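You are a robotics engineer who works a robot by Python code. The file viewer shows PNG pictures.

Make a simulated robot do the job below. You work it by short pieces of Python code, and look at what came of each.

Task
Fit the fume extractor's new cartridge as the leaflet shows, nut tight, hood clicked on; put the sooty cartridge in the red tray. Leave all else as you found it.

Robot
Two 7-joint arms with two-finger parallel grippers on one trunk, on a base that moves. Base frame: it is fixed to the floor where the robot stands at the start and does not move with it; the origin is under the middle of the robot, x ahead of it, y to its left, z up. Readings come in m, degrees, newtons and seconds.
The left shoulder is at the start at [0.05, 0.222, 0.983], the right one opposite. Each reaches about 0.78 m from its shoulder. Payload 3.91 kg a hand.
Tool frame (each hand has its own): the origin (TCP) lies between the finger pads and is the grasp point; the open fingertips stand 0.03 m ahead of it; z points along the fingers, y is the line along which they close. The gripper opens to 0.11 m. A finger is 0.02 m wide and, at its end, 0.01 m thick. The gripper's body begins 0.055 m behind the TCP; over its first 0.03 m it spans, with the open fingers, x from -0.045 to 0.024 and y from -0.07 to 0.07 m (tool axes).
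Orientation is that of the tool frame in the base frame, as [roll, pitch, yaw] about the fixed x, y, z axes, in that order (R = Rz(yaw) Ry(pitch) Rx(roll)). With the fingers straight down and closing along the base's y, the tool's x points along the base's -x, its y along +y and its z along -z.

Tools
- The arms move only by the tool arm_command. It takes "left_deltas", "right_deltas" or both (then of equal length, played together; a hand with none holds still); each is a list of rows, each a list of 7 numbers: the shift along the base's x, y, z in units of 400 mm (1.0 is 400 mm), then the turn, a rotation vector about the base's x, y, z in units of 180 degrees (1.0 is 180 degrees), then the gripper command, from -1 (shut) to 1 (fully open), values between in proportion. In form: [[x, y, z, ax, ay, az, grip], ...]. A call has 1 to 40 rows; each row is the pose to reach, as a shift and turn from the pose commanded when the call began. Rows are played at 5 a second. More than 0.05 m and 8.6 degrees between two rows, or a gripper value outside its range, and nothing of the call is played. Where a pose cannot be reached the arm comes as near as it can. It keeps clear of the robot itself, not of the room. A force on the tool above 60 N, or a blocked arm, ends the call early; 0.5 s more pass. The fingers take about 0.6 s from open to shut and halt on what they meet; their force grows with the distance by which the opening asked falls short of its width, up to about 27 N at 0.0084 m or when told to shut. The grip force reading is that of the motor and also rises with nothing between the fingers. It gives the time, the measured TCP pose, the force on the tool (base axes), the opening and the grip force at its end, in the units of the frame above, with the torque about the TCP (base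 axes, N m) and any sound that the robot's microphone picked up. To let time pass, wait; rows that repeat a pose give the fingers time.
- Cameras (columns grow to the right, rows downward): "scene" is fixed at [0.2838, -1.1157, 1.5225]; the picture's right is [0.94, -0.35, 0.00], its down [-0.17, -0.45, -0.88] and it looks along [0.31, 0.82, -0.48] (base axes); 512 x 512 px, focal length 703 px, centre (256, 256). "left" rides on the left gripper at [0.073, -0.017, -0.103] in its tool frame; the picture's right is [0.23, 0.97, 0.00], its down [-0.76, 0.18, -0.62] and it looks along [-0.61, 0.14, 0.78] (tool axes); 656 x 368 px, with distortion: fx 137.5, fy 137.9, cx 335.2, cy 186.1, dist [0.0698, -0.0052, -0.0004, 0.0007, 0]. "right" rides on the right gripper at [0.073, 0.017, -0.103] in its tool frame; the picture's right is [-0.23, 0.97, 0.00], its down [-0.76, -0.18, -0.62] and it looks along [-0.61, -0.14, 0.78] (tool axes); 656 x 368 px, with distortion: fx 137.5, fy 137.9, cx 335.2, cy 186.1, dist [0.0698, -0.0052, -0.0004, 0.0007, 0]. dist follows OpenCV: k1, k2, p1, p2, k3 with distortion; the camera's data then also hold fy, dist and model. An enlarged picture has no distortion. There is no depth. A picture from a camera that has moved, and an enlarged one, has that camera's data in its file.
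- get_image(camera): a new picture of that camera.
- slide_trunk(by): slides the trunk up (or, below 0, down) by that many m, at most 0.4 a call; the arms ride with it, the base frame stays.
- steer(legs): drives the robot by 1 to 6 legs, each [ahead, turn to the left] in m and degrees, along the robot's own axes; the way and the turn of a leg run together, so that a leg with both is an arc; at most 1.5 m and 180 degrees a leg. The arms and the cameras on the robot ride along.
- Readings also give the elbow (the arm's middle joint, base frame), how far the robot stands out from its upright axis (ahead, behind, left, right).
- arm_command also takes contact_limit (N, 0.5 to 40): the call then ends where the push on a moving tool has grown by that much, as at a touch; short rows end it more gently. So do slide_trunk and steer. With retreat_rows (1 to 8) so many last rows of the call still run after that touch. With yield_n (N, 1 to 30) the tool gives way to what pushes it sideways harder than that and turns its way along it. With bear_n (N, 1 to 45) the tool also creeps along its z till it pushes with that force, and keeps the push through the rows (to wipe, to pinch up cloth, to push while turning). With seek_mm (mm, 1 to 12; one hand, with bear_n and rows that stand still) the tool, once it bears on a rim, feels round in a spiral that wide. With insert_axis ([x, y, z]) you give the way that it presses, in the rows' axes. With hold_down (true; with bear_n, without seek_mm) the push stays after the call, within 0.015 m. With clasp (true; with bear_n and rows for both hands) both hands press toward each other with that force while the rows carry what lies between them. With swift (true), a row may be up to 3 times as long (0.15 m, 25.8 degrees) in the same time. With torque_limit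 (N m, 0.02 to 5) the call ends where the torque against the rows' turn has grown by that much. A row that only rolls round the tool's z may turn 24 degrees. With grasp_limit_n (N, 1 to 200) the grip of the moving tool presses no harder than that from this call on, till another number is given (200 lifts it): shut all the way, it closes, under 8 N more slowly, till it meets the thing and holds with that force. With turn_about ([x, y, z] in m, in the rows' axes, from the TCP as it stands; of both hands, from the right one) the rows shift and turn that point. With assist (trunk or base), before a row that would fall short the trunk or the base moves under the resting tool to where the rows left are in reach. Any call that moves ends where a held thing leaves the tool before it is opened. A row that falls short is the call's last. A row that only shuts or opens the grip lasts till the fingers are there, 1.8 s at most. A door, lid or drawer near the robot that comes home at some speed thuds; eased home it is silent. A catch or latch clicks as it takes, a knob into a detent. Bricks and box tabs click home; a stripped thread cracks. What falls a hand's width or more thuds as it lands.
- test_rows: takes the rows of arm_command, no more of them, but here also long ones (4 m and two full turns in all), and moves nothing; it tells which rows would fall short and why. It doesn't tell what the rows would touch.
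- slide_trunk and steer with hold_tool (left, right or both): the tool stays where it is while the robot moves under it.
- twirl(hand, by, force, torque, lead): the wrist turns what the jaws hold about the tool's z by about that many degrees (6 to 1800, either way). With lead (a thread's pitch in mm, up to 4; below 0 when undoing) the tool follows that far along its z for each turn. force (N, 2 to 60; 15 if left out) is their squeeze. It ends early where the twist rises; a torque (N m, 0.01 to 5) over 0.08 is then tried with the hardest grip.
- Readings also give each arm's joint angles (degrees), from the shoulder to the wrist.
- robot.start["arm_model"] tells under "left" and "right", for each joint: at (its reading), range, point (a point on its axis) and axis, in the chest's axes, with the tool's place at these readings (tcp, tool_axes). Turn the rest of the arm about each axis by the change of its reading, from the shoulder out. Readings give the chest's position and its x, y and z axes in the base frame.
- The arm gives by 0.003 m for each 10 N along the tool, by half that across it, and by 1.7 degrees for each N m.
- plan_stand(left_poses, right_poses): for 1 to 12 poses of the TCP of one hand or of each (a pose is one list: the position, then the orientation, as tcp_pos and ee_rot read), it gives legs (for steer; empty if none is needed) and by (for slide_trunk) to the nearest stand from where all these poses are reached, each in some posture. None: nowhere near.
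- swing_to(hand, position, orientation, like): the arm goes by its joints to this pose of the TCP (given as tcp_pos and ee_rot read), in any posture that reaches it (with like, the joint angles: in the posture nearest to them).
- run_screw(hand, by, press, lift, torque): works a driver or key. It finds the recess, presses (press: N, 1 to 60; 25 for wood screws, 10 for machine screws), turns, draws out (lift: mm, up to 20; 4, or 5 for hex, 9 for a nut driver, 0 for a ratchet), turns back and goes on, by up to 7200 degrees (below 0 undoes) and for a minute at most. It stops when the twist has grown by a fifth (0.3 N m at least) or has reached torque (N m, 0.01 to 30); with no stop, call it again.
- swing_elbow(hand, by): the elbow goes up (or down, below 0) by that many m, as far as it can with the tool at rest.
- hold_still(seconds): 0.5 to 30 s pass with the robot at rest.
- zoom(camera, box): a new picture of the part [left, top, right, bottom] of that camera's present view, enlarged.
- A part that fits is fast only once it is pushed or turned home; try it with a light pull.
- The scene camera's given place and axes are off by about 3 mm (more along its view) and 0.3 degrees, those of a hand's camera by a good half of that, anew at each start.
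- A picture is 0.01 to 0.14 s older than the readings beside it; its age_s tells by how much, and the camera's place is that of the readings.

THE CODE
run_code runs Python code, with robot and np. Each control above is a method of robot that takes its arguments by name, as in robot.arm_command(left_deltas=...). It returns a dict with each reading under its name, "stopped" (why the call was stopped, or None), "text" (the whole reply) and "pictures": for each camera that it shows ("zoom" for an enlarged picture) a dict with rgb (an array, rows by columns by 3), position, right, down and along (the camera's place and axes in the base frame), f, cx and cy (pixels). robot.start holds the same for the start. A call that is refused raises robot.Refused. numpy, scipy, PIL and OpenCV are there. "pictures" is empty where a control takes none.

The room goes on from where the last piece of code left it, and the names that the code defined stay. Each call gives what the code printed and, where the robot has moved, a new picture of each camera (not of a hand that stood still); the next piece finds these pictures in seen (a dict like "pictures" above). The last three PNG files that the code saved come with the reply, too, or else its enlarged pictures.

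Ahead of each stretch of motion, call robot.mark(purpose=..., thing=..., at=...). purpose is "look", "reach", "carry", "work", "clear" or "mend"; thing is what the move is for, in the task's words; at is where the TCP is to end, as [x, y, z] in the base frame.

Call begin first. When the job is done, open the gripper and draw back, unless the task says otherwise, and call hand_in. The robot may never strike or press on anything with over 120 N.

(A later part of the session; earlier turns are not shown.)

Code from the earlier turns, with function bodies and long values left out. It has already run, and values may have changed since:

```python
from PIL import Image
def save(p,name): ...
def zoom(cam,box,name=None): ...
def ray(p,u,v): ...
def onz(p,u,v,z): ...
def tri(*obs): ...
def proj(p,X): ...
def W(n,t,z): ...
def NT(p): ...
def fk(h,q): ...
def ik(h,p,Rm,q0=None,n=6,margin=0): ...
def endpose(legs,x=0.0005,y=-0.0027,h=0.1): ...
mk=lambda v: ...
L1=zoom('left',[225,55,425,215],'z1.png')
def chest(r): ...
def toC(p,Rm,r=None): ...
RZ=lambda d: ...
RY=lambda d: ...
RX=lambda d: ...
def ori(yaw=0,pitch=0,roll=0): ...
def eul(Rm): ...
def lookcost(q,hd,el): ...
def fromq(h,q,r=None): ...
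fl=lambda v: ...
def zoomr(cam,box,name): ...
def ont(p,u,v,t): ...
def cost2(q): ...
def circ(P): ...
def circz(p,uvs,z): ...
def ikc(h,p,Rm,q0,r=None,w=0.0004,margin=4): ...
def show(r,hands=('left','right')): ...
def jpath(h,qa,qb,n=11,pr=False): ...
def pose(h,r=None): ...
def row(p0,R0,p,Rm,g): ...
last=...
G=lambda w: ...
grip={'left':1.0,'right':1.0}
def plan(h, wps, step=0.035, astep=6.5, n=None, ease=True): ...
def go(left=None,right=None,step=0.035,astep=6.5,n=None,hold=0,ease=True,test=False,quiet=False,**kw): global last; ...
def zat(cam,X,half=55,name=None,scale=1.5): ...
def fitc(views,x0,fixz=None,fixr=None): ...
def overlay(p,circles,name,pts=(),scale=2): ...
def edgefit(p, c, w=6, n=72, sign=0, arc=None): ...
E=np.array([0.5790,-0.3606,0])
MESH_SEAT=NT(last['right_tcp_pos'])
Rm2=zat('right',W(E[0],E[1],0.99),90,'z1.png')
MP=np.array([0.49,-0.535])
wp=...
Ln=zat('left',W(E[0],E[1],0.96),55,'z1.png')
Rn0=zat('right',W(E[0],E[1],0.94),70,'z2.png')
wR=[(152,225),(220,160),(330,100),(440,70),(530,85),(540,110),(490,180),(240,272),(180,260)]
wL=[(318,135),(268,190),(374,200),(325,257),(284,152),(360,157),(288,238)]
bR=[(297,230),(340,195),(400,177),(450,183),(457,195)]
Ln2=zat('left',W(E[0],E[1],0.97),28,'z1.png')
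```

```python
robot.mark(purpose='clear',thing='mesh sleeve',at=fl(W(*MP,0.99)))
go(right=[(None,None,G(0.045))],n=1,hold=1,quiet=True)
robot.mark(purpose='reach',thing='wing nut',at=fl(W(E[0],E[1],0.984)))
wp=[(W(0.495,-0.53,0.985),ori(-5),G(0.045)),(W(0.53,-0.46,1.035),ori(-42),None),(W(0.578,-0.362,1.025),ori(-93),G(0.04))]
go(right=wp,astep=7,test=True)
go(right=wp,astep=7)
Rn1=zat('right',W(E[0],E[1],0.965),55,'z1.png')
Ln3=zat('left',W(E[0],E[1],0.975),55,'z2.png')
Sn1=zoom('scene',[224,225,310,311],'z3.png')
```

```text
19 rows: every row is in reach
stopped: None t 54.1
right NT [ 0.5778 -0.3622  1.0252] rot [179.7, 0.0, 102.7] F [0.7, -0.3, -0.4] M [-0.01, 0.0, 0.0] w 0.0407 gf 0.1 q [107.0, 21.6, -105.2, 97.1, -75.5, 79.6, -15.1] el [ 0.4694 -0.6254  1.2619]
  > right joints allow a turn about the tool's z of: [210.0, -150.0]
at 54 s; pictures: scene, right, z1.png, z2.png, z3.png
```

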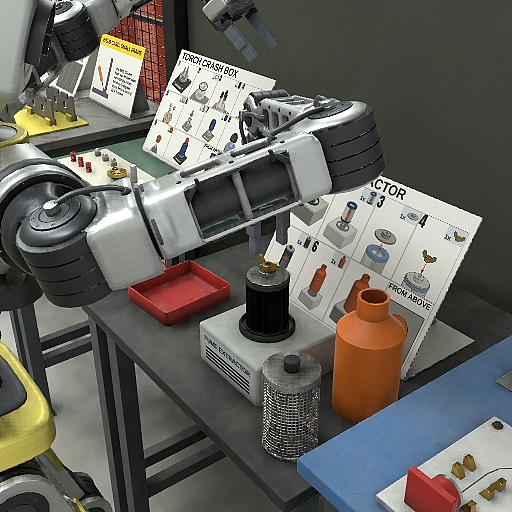

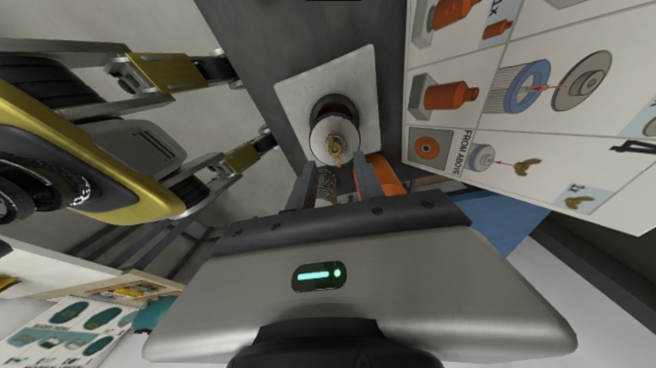

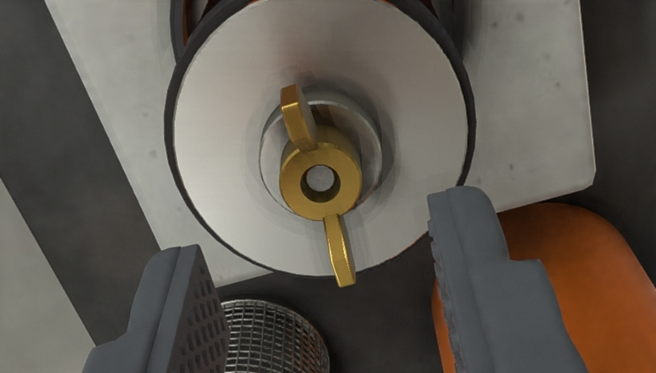

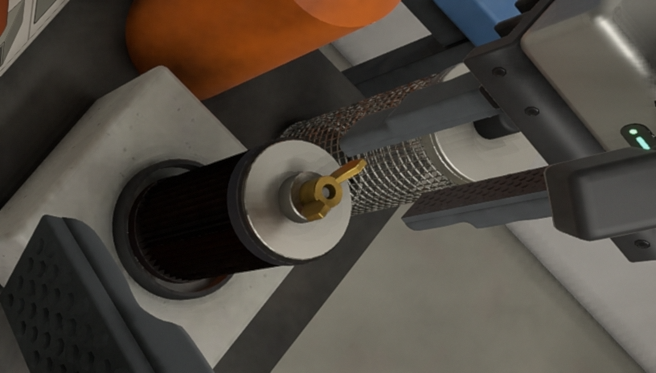

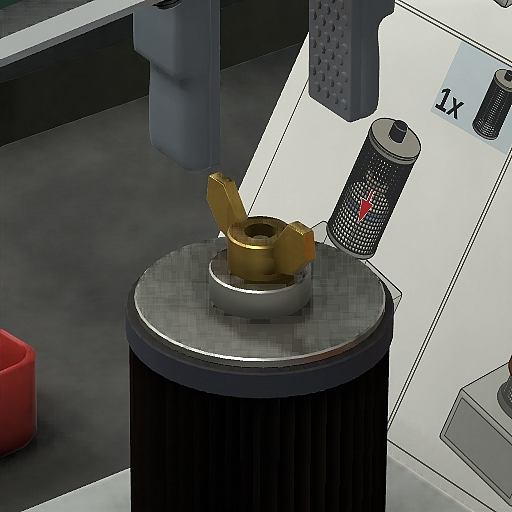

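```python
def totool(X,h='right',r=None):
    p,Rm=pose(h,r);return Rm.T@(np.array(X)-p)
hub=[(320,146),(280,182),(361,183),(321,221),(292,157),(350,158),(292,209),(350,209)]
for z in (0.961,0.963,0.965,0.967):
    c,r_=circz(Rn1,hub,z);print(z,c,r_,totool(W(c[0],c[1],z)))
wsh=[(174,135),(470,135),(320,275),(215,232),(430,228),(205,25),(420,22)]
for z in (0.941,0.943,0.945): print('washer',z,circz(Rn1,wsh,z))
A_=NT(onz(Rn1,346,278,0.973));B_=NT(onz(Rn1,290,95,0.973));print(A_,B_,np.degrees(np.arctan2(*(B_-A_)[[1,0]])))
# lateral check of the right camera with the gripped knob
print('knob',NT(onz(Rm2,326,191,0.998)),MESH_SEAT)
# scene: bias from the fingertips
p_,R_=pose('right')
for s in (-1,1): print('tip',proj(Sn1,p_+R_@np.array([0,s*(0.02035+0.005),0.03])))
print('tri hub',NT(tri((Sn1,259,231),(Rn1,320.5,183))[0]),NT(tri((Sn1,259,231),(Ln3,328,191))[0]))
overlay(Sn1,[],'z1.png',pts=[p_+R_@np.array([x,s*y,0.03]) for s in (-1,1) for x in (-0.01,0.01) for y in (0.02035,0.03035)])
overlay(Rn1,[],'z2.png',pts=[p_+R_@np.array([x,s*y,0.03]) for s in (-1,1) for x in (-0.01,0.01) for y in (0.02035,0.03035)])
```

```text
0.961 [ 0.5772 -0.362 ] 0.0085 [ 0.0001 -0.0009  0.0642]
0.963 [ 0.5774 -0.3612] 0.0084 [ 0.001  -0.0007  0.0622]
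0.965 [ 0.5777 -0.3603] 0.0083 [ 0.0018 -0.0005  0.0602]
0.967 [ 0.5779 -0.3595] 0.0082 [ 0.0027 -0.0003  0.0582]
washer 0.941 (array([ 0.5775, -0.3609]), 0.0346)
washer 0.943 (array([ 0.5777, -0.3601]), 0.0342)
washer 0.945 (array([ 0.5779, -0.3594]), 0.0338)
[ 0.5779 -0.3788  0.973 ] [ 0.5781 -0.3385  0.973 ] 89.75552611855386
knob [ 0.5766 -0.3612  0.998 ] [ 0.5792 -0.3606  1.0166]
tip [[196.2665 165.9183]]
tip [[352.1459 116.6007]]
tri hub [ 0.5769 -0.3587  0.9665] [ 0.5779 -0.3587  0.9661]
at 54 s; pictures: z1.png, z2.png
```

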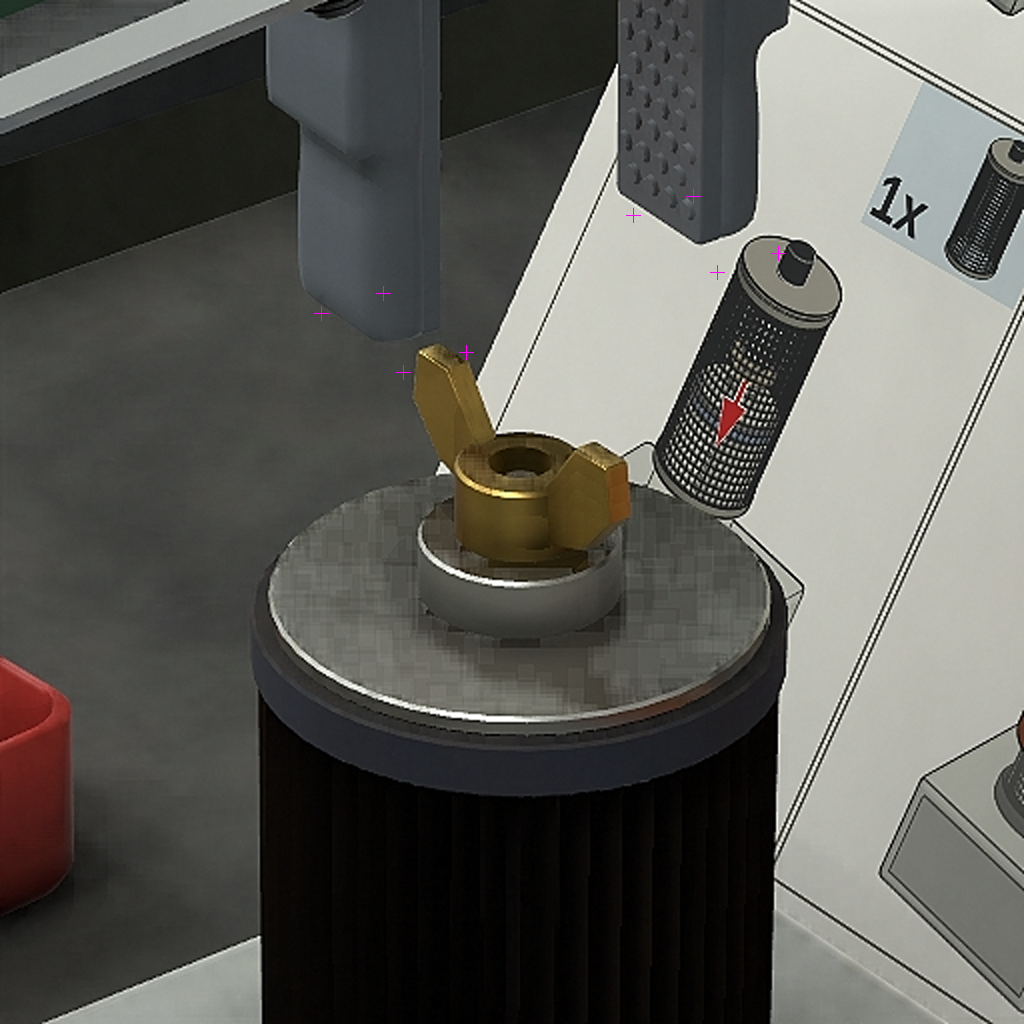

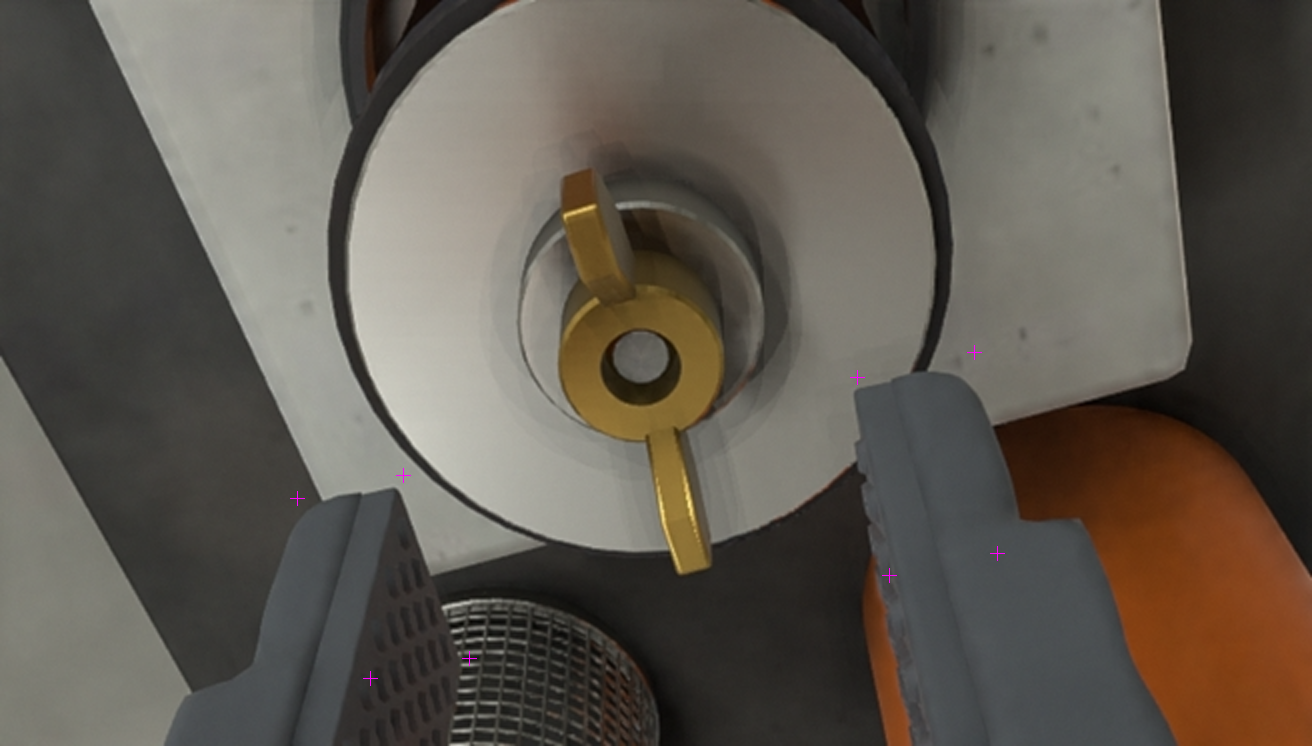

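```python
x,e=tri((Sn1,268,242),(Rn1,322,180));print(NT(x),e)
NX=np.array([0.5780,-0.3612])
go(right=[(W(*NX,0.9845),ori(-90),G(0.03))],step=0.018)
Sn2=zoom('scene',[224,225,310,311],'z1.png')
go(right=[(None,None,-1)],n=1,hold=2)
Rn2=zat('right',W(E[0],E[1],0.96),55,'z2.png')
Sn3=zoom('scene',[224,225,310,311],'z3.png')
```

```text
[ 0.5778 -0.36    0.9632] [0.0002, 0.0002]
stopped: None t 55.6
right NT [ 0.5767 -0.3624  0.9842] rot [179.9, 0.4, 105.8] F [0.2, -0.5, 0.3] M [0.01, 0.01, -0.01] w 0.0304 gf 0.1 q [102.7, 20.7, -107.6, 96.9, -79.5, 76.3, -17.2] el [ 0.4767 -0.622   1.2436]
  > right joints allow a turn about the tool's z of: [210.0, -150.0]
stopped: None t 56.6
right NT [ 0.5786 -0.3618  0.9838] rot [179.8, 0.4, 105.8] F [2.0, 1.5, -0.1] M [-0.01, -0.08, -0.04] w 0.0169 gf 26.4 q [102.8, 20.8, -107.6, 97.0, -79.7, 76.2, -17.1] el [ 0.4767 -0.622   1.2436]
  > right joints allow a turn about the tool's z of: [210.0, -150.0]
at 57 s; pictures: scene, right, z1.png, z2.png, z3.png
```

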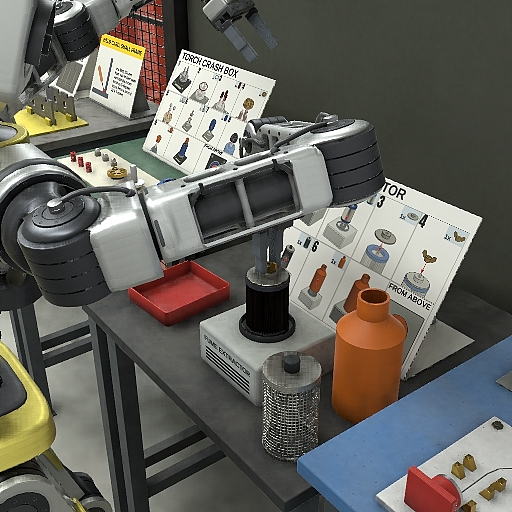

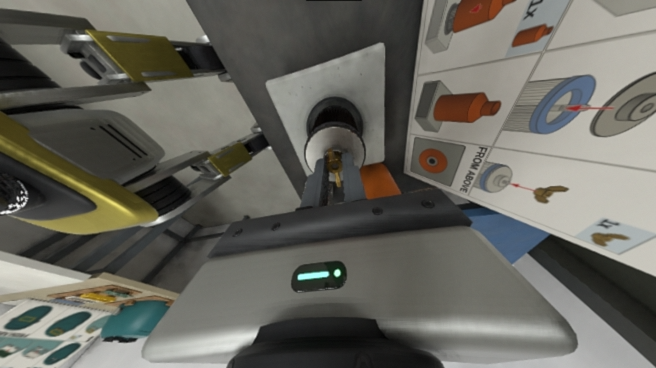

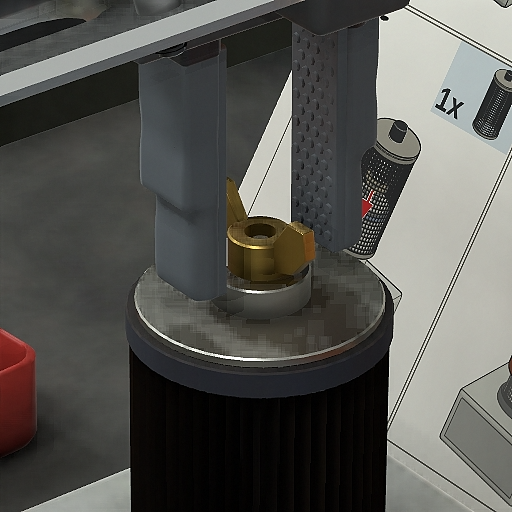

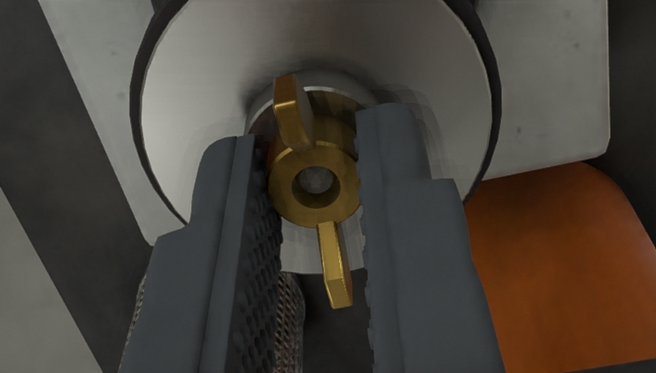

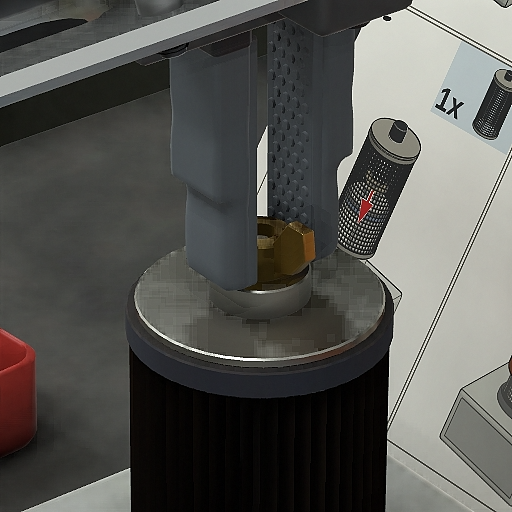

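```python
print(totool(onz(Rn2,315,184,0.9635)))
def rel(h,steps,**kw):
    # steps: rows of (dn,dt,dz,yaw_deg,grip), relative to the commanded pose
    global last
    rows=[fl(np.r_[W(*s[:3])/0.4,0,0,s[3]/180,s[4]]) for s in steps]
    last=robot.arm_command(**{h+'_deltas':rows},**kw);grip[h]=rows[-1][6];return last
def brief(r,h='right'):
    ex=[l for l in r['text'].split('\n') if l.startswith('heard')]
    print('t',r['t'],NT(r[h+'_tcp_pos']),'yaw',round(r[h+'_ee_rot'][2]-15.7+180,1),'F',np.round(NT(r[h+'_ft_force']),1),'M',r[h+'_wrist_torque'],'w',r[h+'_grip_width'],'j7',r[h+'_joint angles'][6],r['stopped'] or '',ex or '')
robot.mark(purpose='work',thing='wing nut',at=fl(W(*NX,0.99)))
r=rel('right',[(0.0004*k/8,0.0003*k/8,0.00002*k,7.5*k,-1) for k in range(1,9)],torque_limit=1.2);show(r,['right'])
Rn3=zat('right',W(E[0],E[1],0.96),55,'z2.png')
Sn3=zoom('scene',[224,225,310,311],'z3.png')
```

```text
[ 0.0042 -0.0013  0.0203]
stopped: None t 58.6
right NT [ 0.5791 -0.3603  0.9844] rot [-179.9, 0.5, 166.0] F [4.2, 2.3, 0.5] M [0.1, -0.09, -0.03] w 0.0162 gf 27.2 q [100.1, 21.5, -104.6, 97.0, -82.3, 78.3, -76.8] el [ 0.4764 -0.6281  1.2309]
  > right joints allow a turn about the tool's z of: [270.0, -90.0]
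at 59 s; pictures: scene, right, z2.png, z3.png
```

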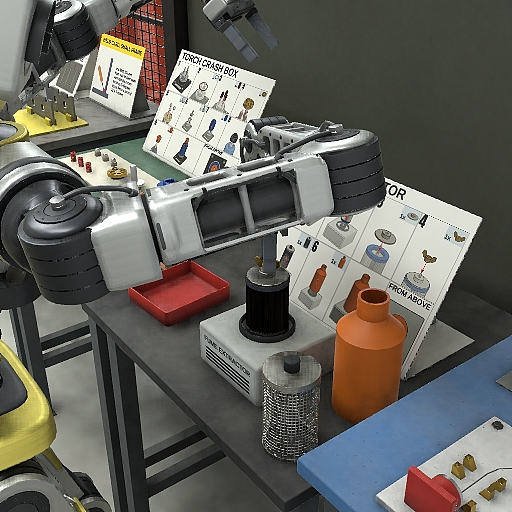

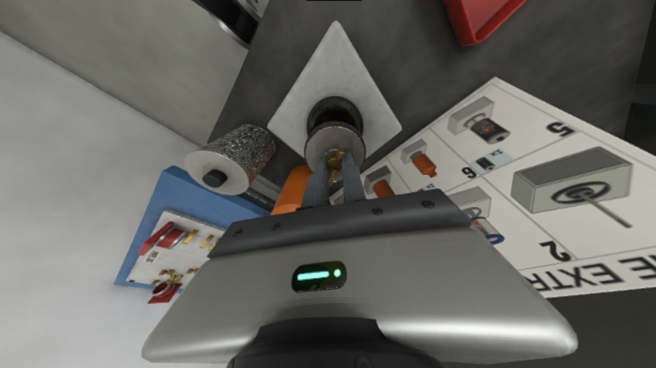

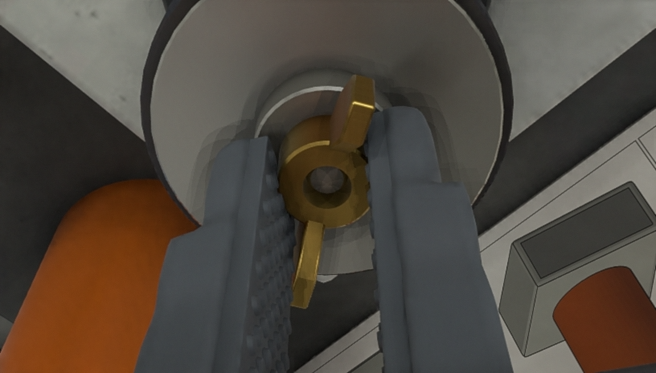

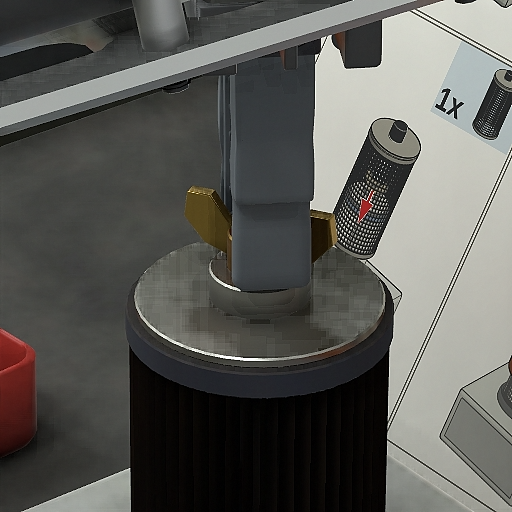

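```python
def wingang(p,uvA,uvB,z):
    a=NT(onz(p,*uvA,z));b=NT(onz(p,*uvB,z));return np.degrees(np.arctan2(*(b-a)[[1,0]]))
print('wing dir',wingang(Rn3,(301,296),(364,95),0.972),'tool x dir',-30+180)
xt=lambda y:-np.array([np.cos(np.radians(y)),np.sin(np.radians(y))])
Crel=np.array([0.0001,0.0015])   # nut centre from the commanded TCP
steps=[]
for k in range(1,6):
    y=-30+16*k;d=Crel-0.0018*xt(y)
    steps.append((d[0],d[1],0.00006*k,16*k,-1))
try: r=rel('right',steps)
except robot.Refused as ex:
    print(ex);r=rel('right',steps,swift=True)
brief(r)
Crel=Crel-np.array(steps[-1][:2]);print(Crel)
Rn3=zat('right',W(E[0],E[1],0.96),55,'z2.png')
Sn3=zoom('scene',[224,225,310,311],'z3.png')
```

```text
wing dir 122.1306136681953 tool x dir 150
row 1 steps farther than a row can; nothing moved
t 60.0 [ 0.58   -0.3586  0.986 ] yaw 50.1 F [-1.5 -3.3  0.7] M [-0.04, -0.03, -0.05] w 0.0161 j7 -156.9  
[-0.0012 -0.0014]
at 60 s; pictures: scene, right, z2.png, z3.png
```

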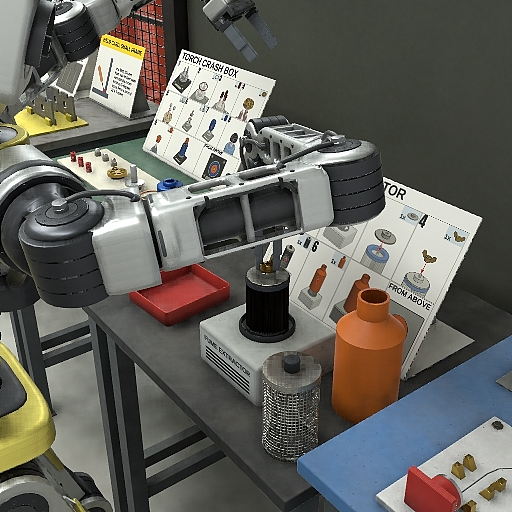

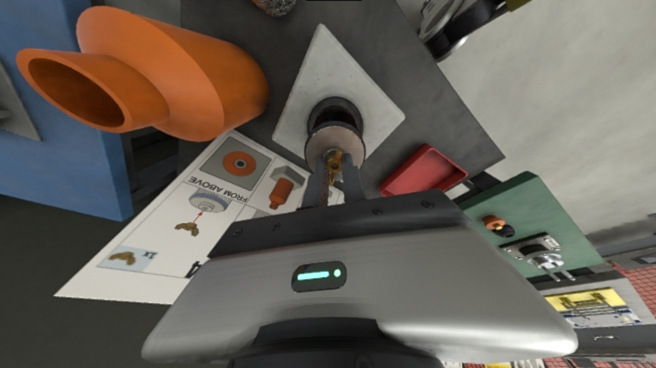

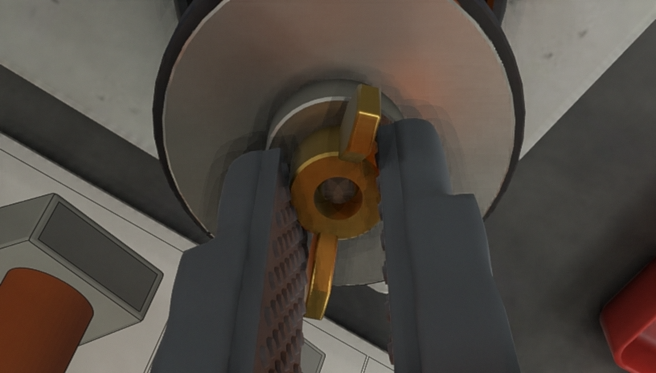

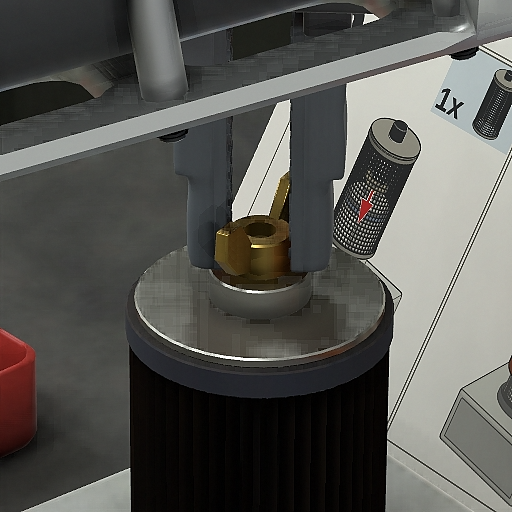

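```python
def prof(n): 
    u=np.arange(1,n+1)/n;return 0.6*u+0.4*(3*u**2-2*u**3)
OPEN=G(0.058)
def rollback(deg,dn=0,dt=0,dz=0):
    n=int(np.ceil(abs(deg)/20))
    return rel('right',[(0,0,0,0,OPEN)]+[(dn*s,dt*s,dz*s,deg*s,OPEN) for s in prof(n)],swift=True)
def stroke(deg,dz,**kw):
    n=int(np.ceil(abs(deg)/20))
    return rel('right',[(0,0,0,0,-1)]+[(0,0,dz*s,deg*s,-1) for s in prof(n)],swift=True,**kw)
r=rollback(-208,-0.0014,-0.0018,0);brief(r)
Rn4=zat('right',W(E[0],E[1],0.96),55,'z1.png')
r=stroke(180,0.0022);brief(r)
Rn5=zat('right',W(E[0],E[1],0.96),55,'z2.png')
Sn4=zoom('scene',[224,225,310,311],'z3.png')
turned=112+180
```

```text
t 63.0 [ 0.5772 -0.3607  0.9848] yaw 201.9 F [-0.6 -0.7 -0.8] M [0.01, -0.01, 0.0] w 0.0577 j7 50.1  
t 65.8 [ 0.5788 -0.3599  0.9855] yaw 21.9 F [ 3.4  1.2 -3.8] M [0.01, -0.06, -0.06] w 0.017 j7 -128.1
at 66 s; pictures: scene, right, z1.png, z2.png, z3.png
```

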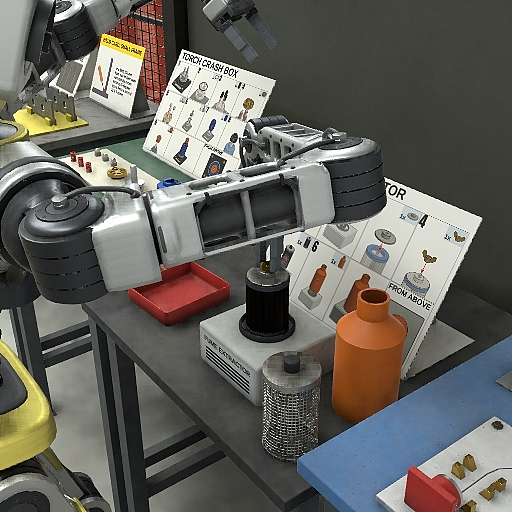

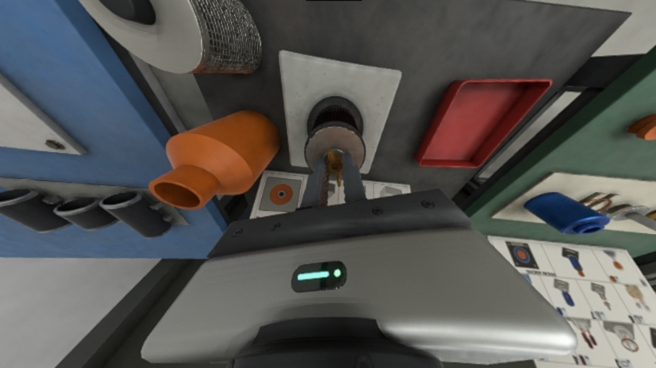

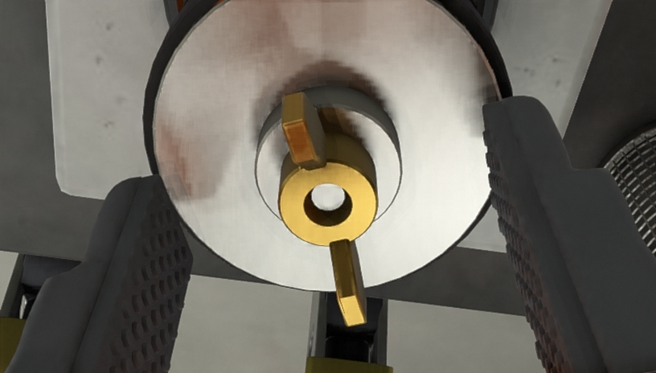

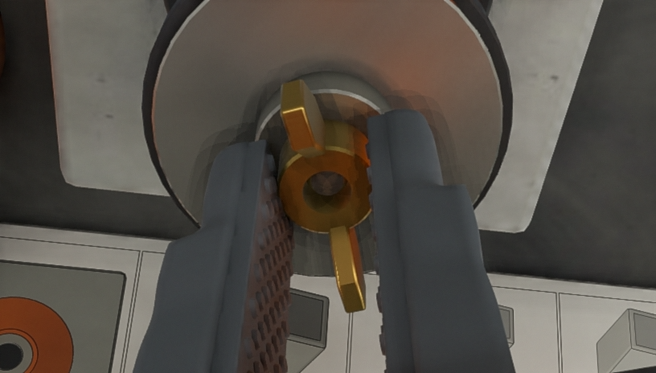

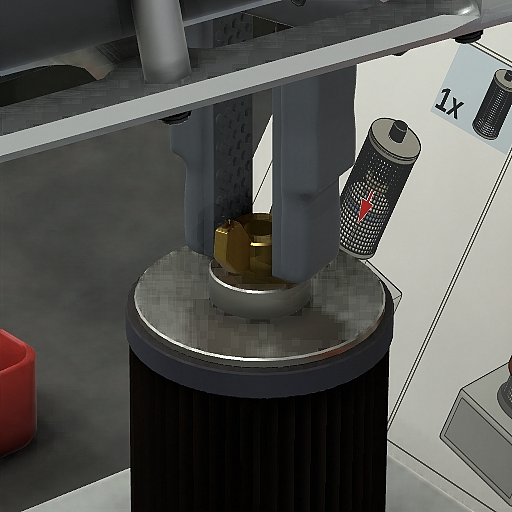

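```python
prev=0.0022;off=(0.0004,0.00015)
for i in range(6):
    r=rollback(-180,off[0],off[1],-(prev-0.000625));off=(0,0)
    if r['stopped']: brief(r);break
    prev=0.0026
    r=stroke(180,prev);turned+=180;print(turned,end=' ');brief(r)
    if r['stopped'] or r['right_ft_force'][2]>-2.5: break
Rn5=zat('right',W(E[0],E[1],0.96),55,'z2.png')
Sn5=zoom('scene',[224,225,310,311],'z3.png')
```

```text
472 t 71.8 [ 0.5779 -0.3613  0.9857] yaw 22.1 F [-1.4 -0.6 -4.5] M [0.0, -0.02, -0.03] w 0.017 j7 -128.3  
652 t 77.5 [ 0.5791 -0.3609  0.9864] yaw 22.1 F [-0.3  1.2 -3.3] M [0.03, -0.03, 0.0] w 0.0168 j7 -128.3  
832 t 83.5 [ 0.5782 -0.3608  0.9876] yaw 22.1 F [-0.8  0.2 -6.1] M [0.03, -0.01, -0.06] w 0.0171 j7 -128.4  
1012 t 89.4 [ 0.5785 -0.3607  0.9878] yaw 22.2 F [-0.5 -0.3 -2.9] M [0.03, -0.03, -0.03] w 0.0166 j7 -128.4  
1192 t 95.1 [ 0.5785 -0.3601  0.9903] yaw 22.1 F [ 0.5  0.7 -5.2] M [-0.05, -0.02, -0.01] w 0.0166 j7 -128.3  
1372 t 101.0 [ 0.5781 -0.3603  0.9906] yaw 22.0 F [-0.7  0.2 -3.7] M [-0.01, -0.02, -0.05] w 0.017 j7 -128.0
at 101 s; pictures: scene, right, z2.png, z3.png
```

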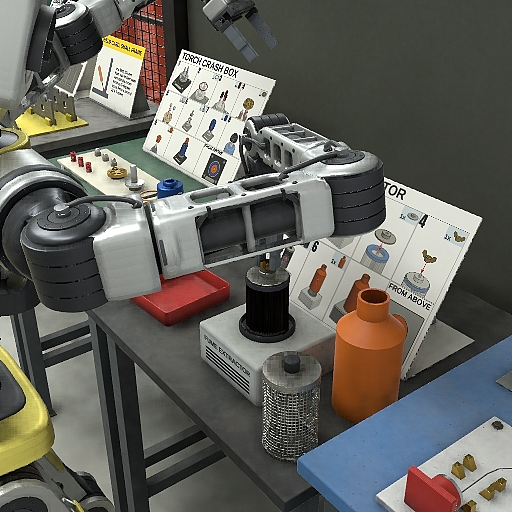

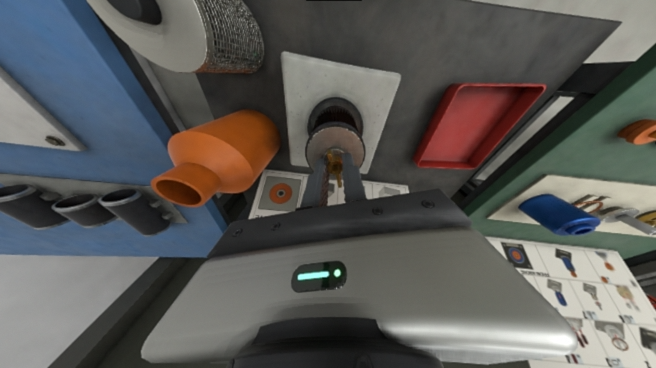

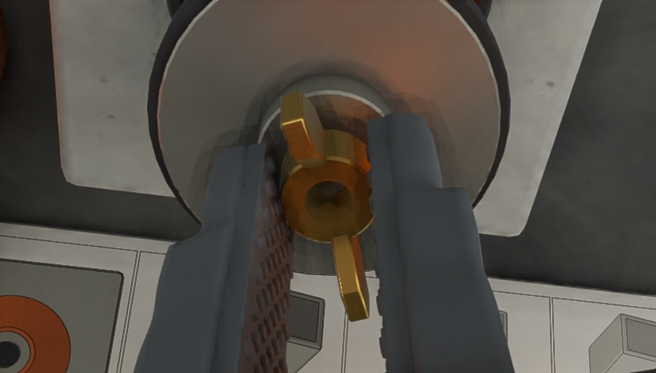

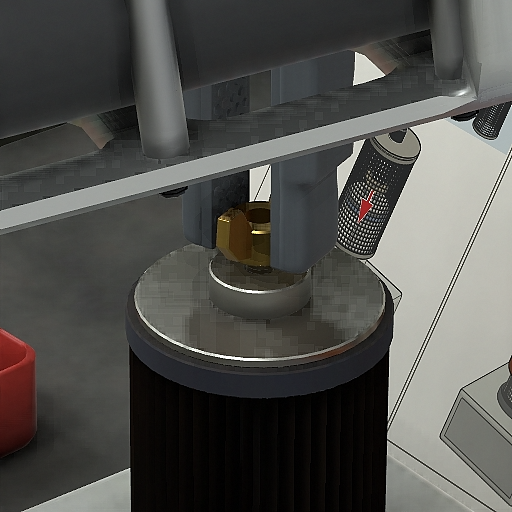

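```python
for i in range(6):
    r=rollback(-180,0,0,-(prev-0.000625))
    if r['stopped']: brief(r);break
    prev=0.0028
    r=stroke(180,prev);turned+=180;print(turned,end=' ');brief(r)
    if r['stopped'] or r['right_ft_force'][2]>-2.3: break
Rn6=zat('right',W(E[0],E[1],0.96),55,'z2.png')
Sn6=zoom('scene',[224,225,310,311],'z3.png')
```

```text
1552 t 107.4 [ 0.5775 -0.3607  0.9909] yaw 22.1 F [-0.6 -0.7  1.4] M [-0.03, 0.02, 0.01] w 0.017 j7 -128.2
at 107 s; pictures: scene, z2.png, z3.png
```

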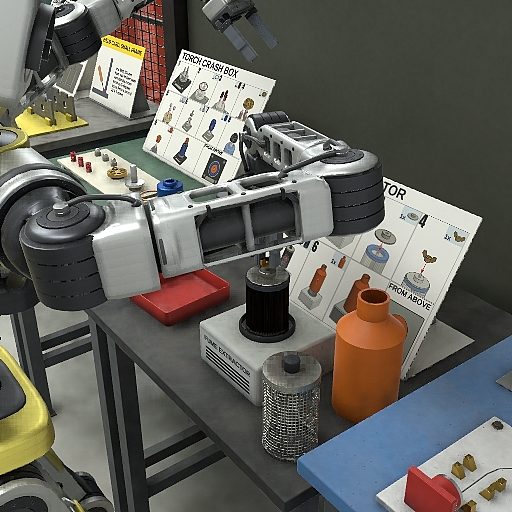

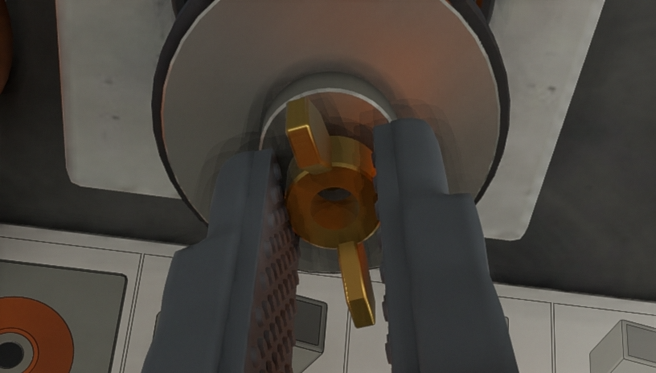

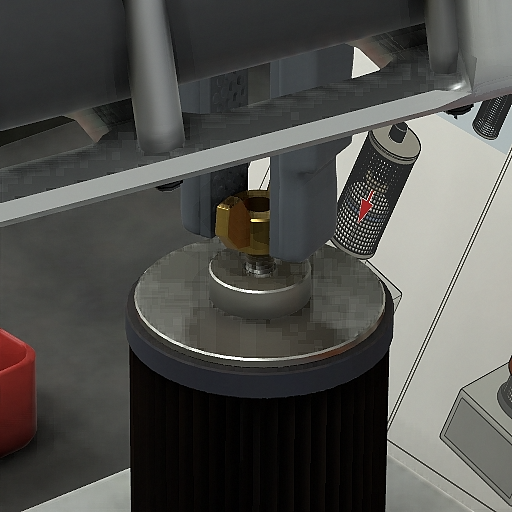

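```python
NUT_FREE=np.array([0.5783,-0.3606,0.991])
ql=last['left_joint angles']
for yw in (120,150,180):
    q=ql
    for pos in [(0.70,-0.18,1.16),(0.578,-0.36,1.02),(0.578,-0.36,0.93),(0.578,-0.36,1.09),(0.47,-0.212,0.80),(0.565,-0.085,0.87)]:
        q,e,el=ikc('left',W(*pos),ori(yw),q);print(yw,pos,q,e,el)
wr=[(W(0.5783,-0.3606,1.02),None,-1),(W(0.56,-0.45,1.08),None,-1),(W(0.53,-0.60,1.09),None,-1)]
wl=[(W(0.70,-0.16,1.17),ori(150,0,0)@RY(0),G(0.08)),(W(0.578,-0.3606,1.015),ori(180),G(0.048))]
go(left=wl,right=wr,test=True)
```

```text
120 (0.7, -0.18, 1.16) [ 117.9   15.8 -109.7   54.6  -61.7   96.6  -24. ] 0.0 [ 0.4591 -0.0269  1.3075]
120 (0.578, -0.36, 1.02) [ 111.4    2.  -110.9   82.1  -65.2   74.5   12.9] 0.0 [ 0.4783 -0.0981  1.279 ]
120 (0.578, -0.36, 0.93) [ 102.6   -0.3 -117.3   81.4  -71.9   65.7   14.8] 0.0 [ 0.4904 -0.1092  1.2329]
120 (0.578, -0.36, 1.09) [ 117.     2.6 -105.8   78.8  -60.5   82.5   10.6] 0.0 [ 0.4662 -0.0953  1.3078]
120 (0.47, -0.212, 0.8) [  88.1   25.5 -127.7  114.1 -109.8   56.2   35.3] 0.0 [0.4732 0.0242 1.156 ]
120 (0.565, -0.085, 0.87) [  98.4   47.2 -124.1  105.8  -92.    61.7   -2.5] 0.0 [0.4121 0.1177 1.1974]
150 (0.7, -0.18, 1.16) [ 119.4   15.2 -113.3   54.6  -58.7   95.2    5.1] 0.0 [ 0.4565 -0.0294  1.3137]
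150 (0.578, -0.36, 1.02) [ 113.8    1.  -114.1   82.1  -61.8   72.    41.6] 0.0 [ 0.4739 -0.1029  1.2899]
150 (0.578, -0.36, 0.93) [ 104.9   -1.7 -120.5   81.4  -68.3   63.1   43.8] 0.0 [ 0.4876 -0.1154  1.2439]
150 (0.578, -0.36, 1.09) [ 119.4    1.9 -109.    78.8  -57.3   80.3   39.2] 0.0 [ 0.461  -0.0988  1.3177]
150 (0.47, -0.212, 0.8) [  90.3   23.9 -130.3  114.1 -108.8   53.8   66.4] 0.0 [0.4766 0.0172 1.1655]
150 (0.565, -0.085, 0.87) [ 100.6   46.1 -127.1  105.8  -90.7   59.8   27.5] 0.0 [0.4147 0.1141 1.2053]
180 (0.7, -0.18, 1.16) [ 121.3   14.3 -117.6   54.6  -55.    93.5   34. ] 0.0 [ 0.4533 -0.033   1.3211]
180 (0.578, -0.36, 1.02) [ 116.8   -0.5 -118.    82.1  -57.4   69.1   69.8] 0.0 [ 0.4679 -0.1097  1.3026]
180 (0.578, -0.36, 0.93) [ 107.8   -3.5 -124.4   81.4  -63.6   59.9   72.2] 0.0 [ 0.4834 -0.124   1.2568]
180 (0.578, -0.36, 1.09) [ 122.3    0.7 -113.    78.8  -53.1   77.7   67.3] 0.0 [ 0.4539 -0.1041  1.3298]
180 (0.47, -0.212, 0.8) [  92.8   21.9 -133.4  114.1 -107.6   50.7   97.6] 0.0 [0.4802 0.0078 1.1769]
180 (0.565, -0.085, 0.87) [ 103.1   44.7 -130.7  105.8  -89.    57.4   57.5] 0.0 [0.4177 0.1092 1.2148]
21 rows: every row is in reach
at 107 s; pictures: scene
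```

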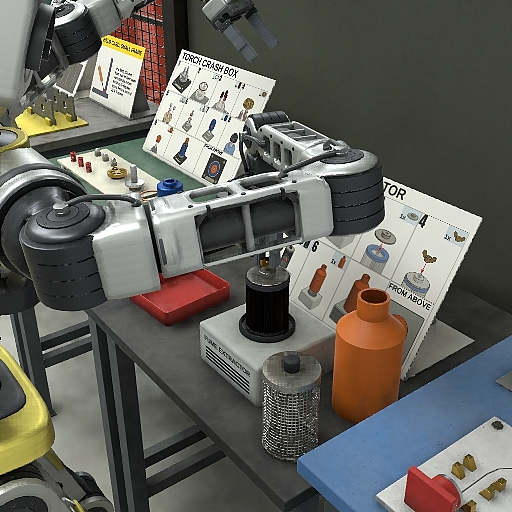

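```python
robot.mark(purpose='reach',thing='washer',at=fl(W(0.578,-0.3606,0.975)))
go(left=wl,right=wr)
Lw=zat('left',W(E[0],E[1],0.95),55,'z1.png')
Rw=zat('right',W(E[0],E[1],0.965),55,'z2.png')
Sw=zoom('scene',[224,225,310,311],'z3.png')
```

```text
stopped: None t 112.2
left NT [ 0.5781 -0.3603  1.0137] rot [-180.0, -0.2, 15.7] F [0.2, 0.2, -0.1] M [0.01, 0.0, -0.02] w 0.0481 gf 0.0 q [115.3, 0.1, -116.6, 82.2, -59.6, 69.9, 70.5] el [ 0.4705 -0.1073  1.2942]
right NT [ 0.5311 -0.5997  1.0898] rot [-179.9, 0.1, -142.2] F [0.5, -0.1, -0.2] M [0.04, 0.02, 0.03] w 0.017 gf 27.2 q [108.9, 65.9, -91.6, 113.4, -76.8, 101.1, -153.5] el [ 0.3302 -0.794   1.2219]
  > left joints allow a turn about the tool's z of: [250.0, -120.0]
  > right joints allow a turn about the tool's z of: [330.0, -20.0]
at 112 s; pictures: scene, right, left, z1.png, z2.png, z3.png
```

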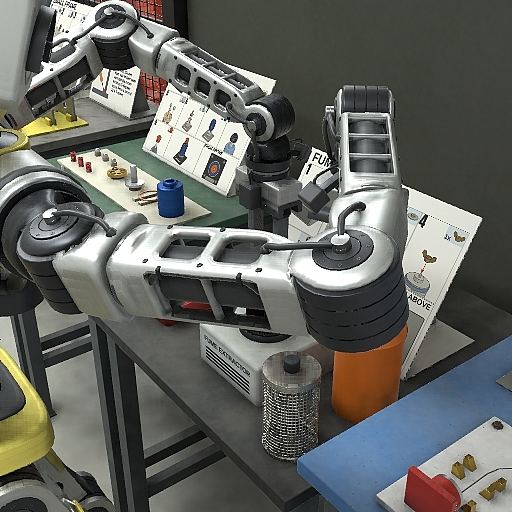

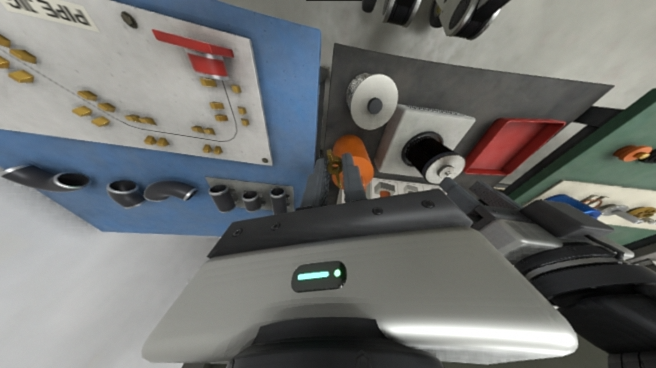

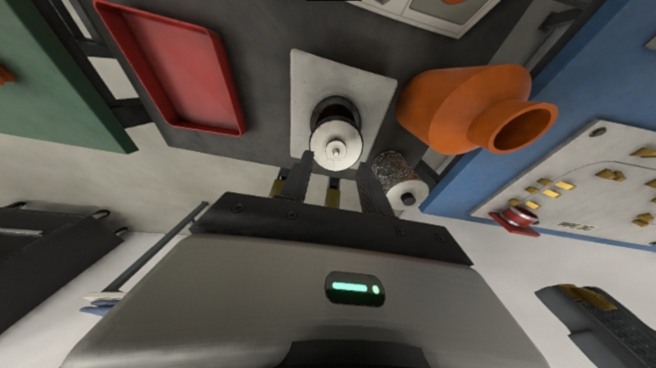

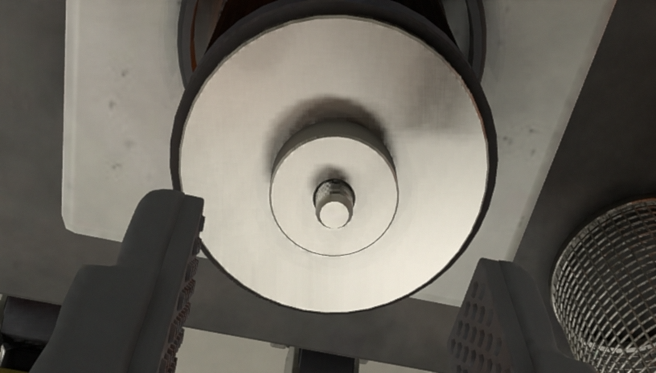

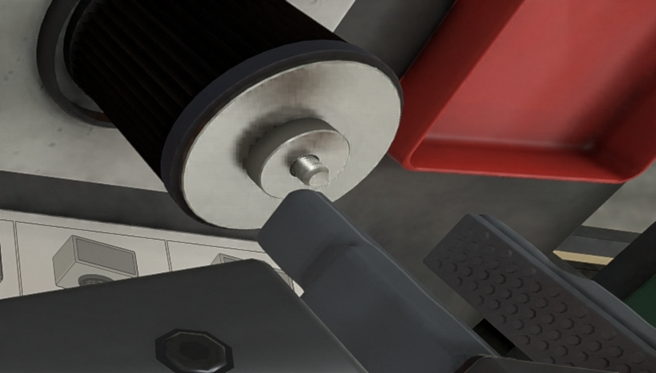

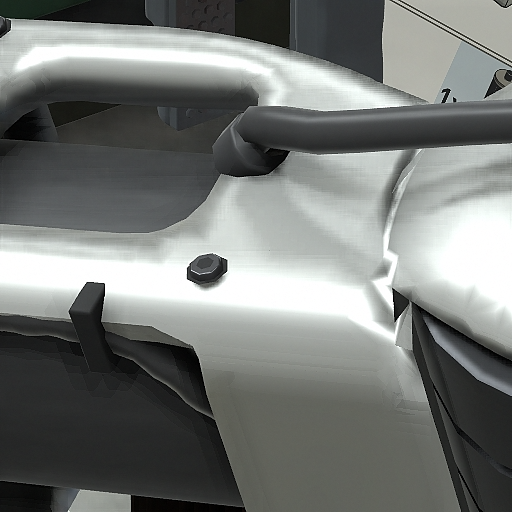

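```python
bl=[(334,137),(270,195),(398,196),(335,255),(288,154),(381,154),(290,238),(380,238)]
br=[(321,129),(350,148),(261,180),(280,150),(335,175),(275,197)]
c,e=fitc([(Lw,bl),(Rw,br)],[0.578,-0.36,0.952,0.0135]);print('boss',c,e)
for z in (0.951,0.9525,0.954): print(z,circz(Lw,bl,z),circz(Rw,br,z))
print('stud top',[NT(x) if i==0 else x for i,x in enumerate(tri((Lw,335,214),(Rw,319,178)))])
p_,R_=pose('left')
overlay(Lw,[],'z1.png',pts=[p_+R_@np.array([x,s*y,0.029]) for s in (-1,1) for x in (-0.01,0.01) for y in (0.024,0.034)])
pl=seen['left']
print('tray',[NT(onz(pl,*uv,0.797)) for uv in [(213,27),(243,135),(167,124),(95,0)]])
print('tray',[NT(onz(L1,*uv,0.797)) for uv in [(395,152),(470,163),(446,243),(378,235)]])
print('base',[NT(onz(pl,*uv,0.84)) for uv in [(291,48),(398,79),(290,157)]])
```

```text
boss [ 0.578  -0.3637  0.9514  0.0136] 0.00143
0.951 (array([ 0.5765, -0.3627]), 0.0137) (array([ 0.58  , -0.3645]), 0.0133)
0.9525 (array([ 0.5772, -0.3625]), 0.0136) (array([ 0.5793, -0.366 ]), 0.0132)
0.954 (array([ 0.5778, -0.3623]), 0.0135) (array([ 0.5785, -0.3676]), 0.0132)
stud top [array([ 0.5786, -0.3637,  0.9596]), [0.0019, 0.0019]]
tray [array([ 0.6522, -0.1582,  0.797 ]), array([ 0.497 , -0.1674,  0.797 ]), array([ 0.4819, -0.0265,  0.797 ]), array([ 0.6354, -0.02  ,  0.797 ])]
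tray [array([ 0.4917, -0.1648,  0.797 ]), array([ 0.4787, -0.0263,  0.797 ]), array([ 0.6408, -0.0037,  0.797 ]), array([ 0.6557, -0.1492,  0.797 ])]
base [array([ 0.6594, -0.2789,  0.84  ]), array([ 0.6634, -0.4416,  0.84  ]), array([ 0.4917, -0.2793,  0.84  ])]
at 112 s; pictures: z1.png
```

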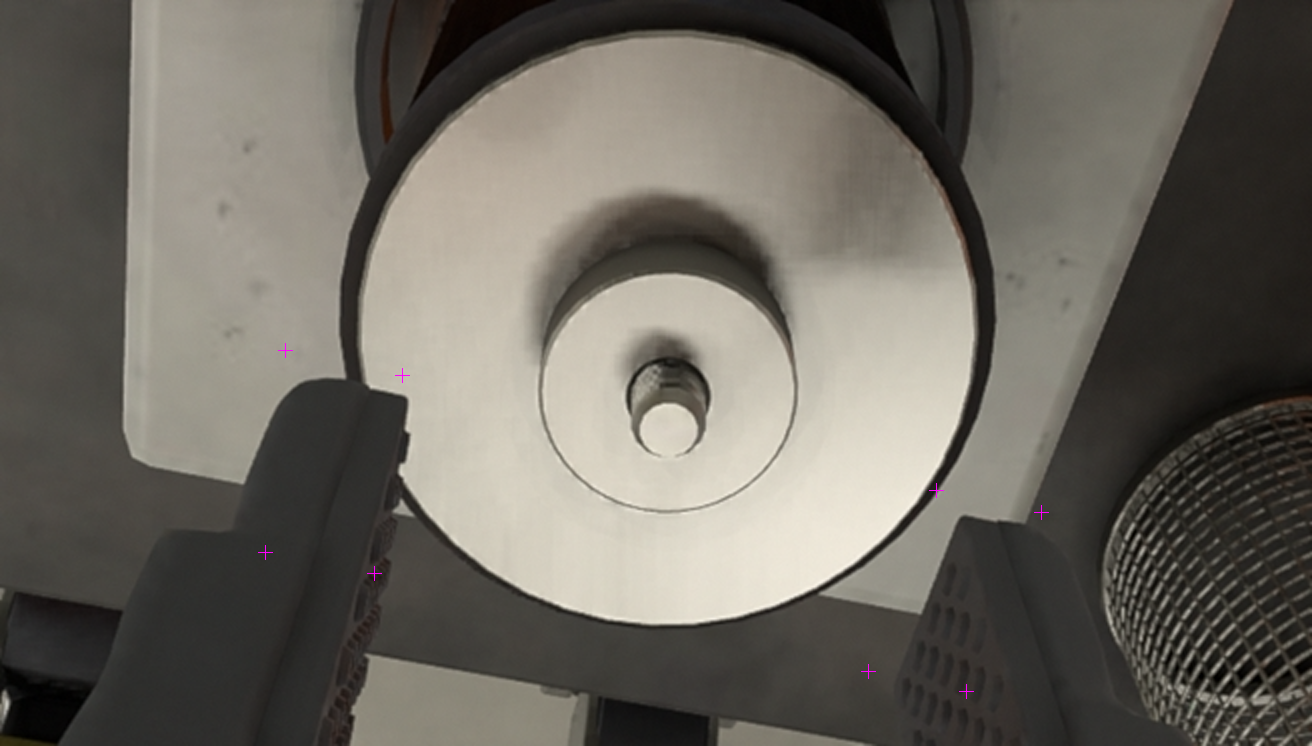

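```python
AX=np.array([0.5784,-0.3607])
go(left=[(W(*AX,0.974),ori(180),G(0.042))],step=0.018)
go(left=[(None,None,-1)],n=1,hold=1)
WASH_SEAT=NT(last['left_tcp_pos'])
Lw2=zat('left',W(*AX,0.95),55,'z1.png')
robot.mark(purpose='carry',thing='washer',at=fl(W(0.47,-0.222,0.80)))
r=rel('left',[(0,0,0.03*s,0,-1) for s in prof(5)],contact_limit=15);show(r,['left'])
Lw3=zat('left',W(*AX,0.98),55,'z2.png')
Rw3=zat('right',W(*AX,0.96),55,'z3.png')
```

```text
stopped: None t 113.6
left NT [ 0.5787 -0.3606  0.9768] rot [-180.0, -0.2, 15.6] F [0.0, 0.1, 0.9] M [0.05, 0.01, -0.02] w 0.0423 gf 0.1 q [111.4, -1.1, -119.3, 82.3, -62.5, 65.9, 71.7] el [ 0.4818 -0.112   1.2755]
  > left joints allow a turn about the tool's z of: [240.0, -120.0]
stopped: None t 114.4
left NT [ 0.5789 -0.3604  0.9766] rot [179.9, -0.1, 15.6] F [-0.6, 0.2, -0.2] M [0.03, -0.02, 0.02] w 0.0268 gf 27.0 q [111.3, -0.9, -119.2, 82.3, -62.4, 65.9, 71.6] el [ 0.4818 -0.112   1.2755]
  > left joints allow a turn about the tool's z of: [240.0, -120.0]
stopped: None t 116.0
left NT [ 0.5792 -0.3601  1.0065] rot [179.8, -0.1, 15.6] F [-0.3, 0.2, -1.6] M [0.03, -0.02, 0.02] w 0.0268 gf 26.5 q [114.1, 0.1, -116.9, 82.2, -60.4, 69.2, 70.8] el [ 0.4736 -0.1067  1.2892]
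  > left joints allow a turn about the tool's z of: [240.0, -120.0]
at 116 s; pictures: scene, left, z1.png, z2.png, z3.png
```

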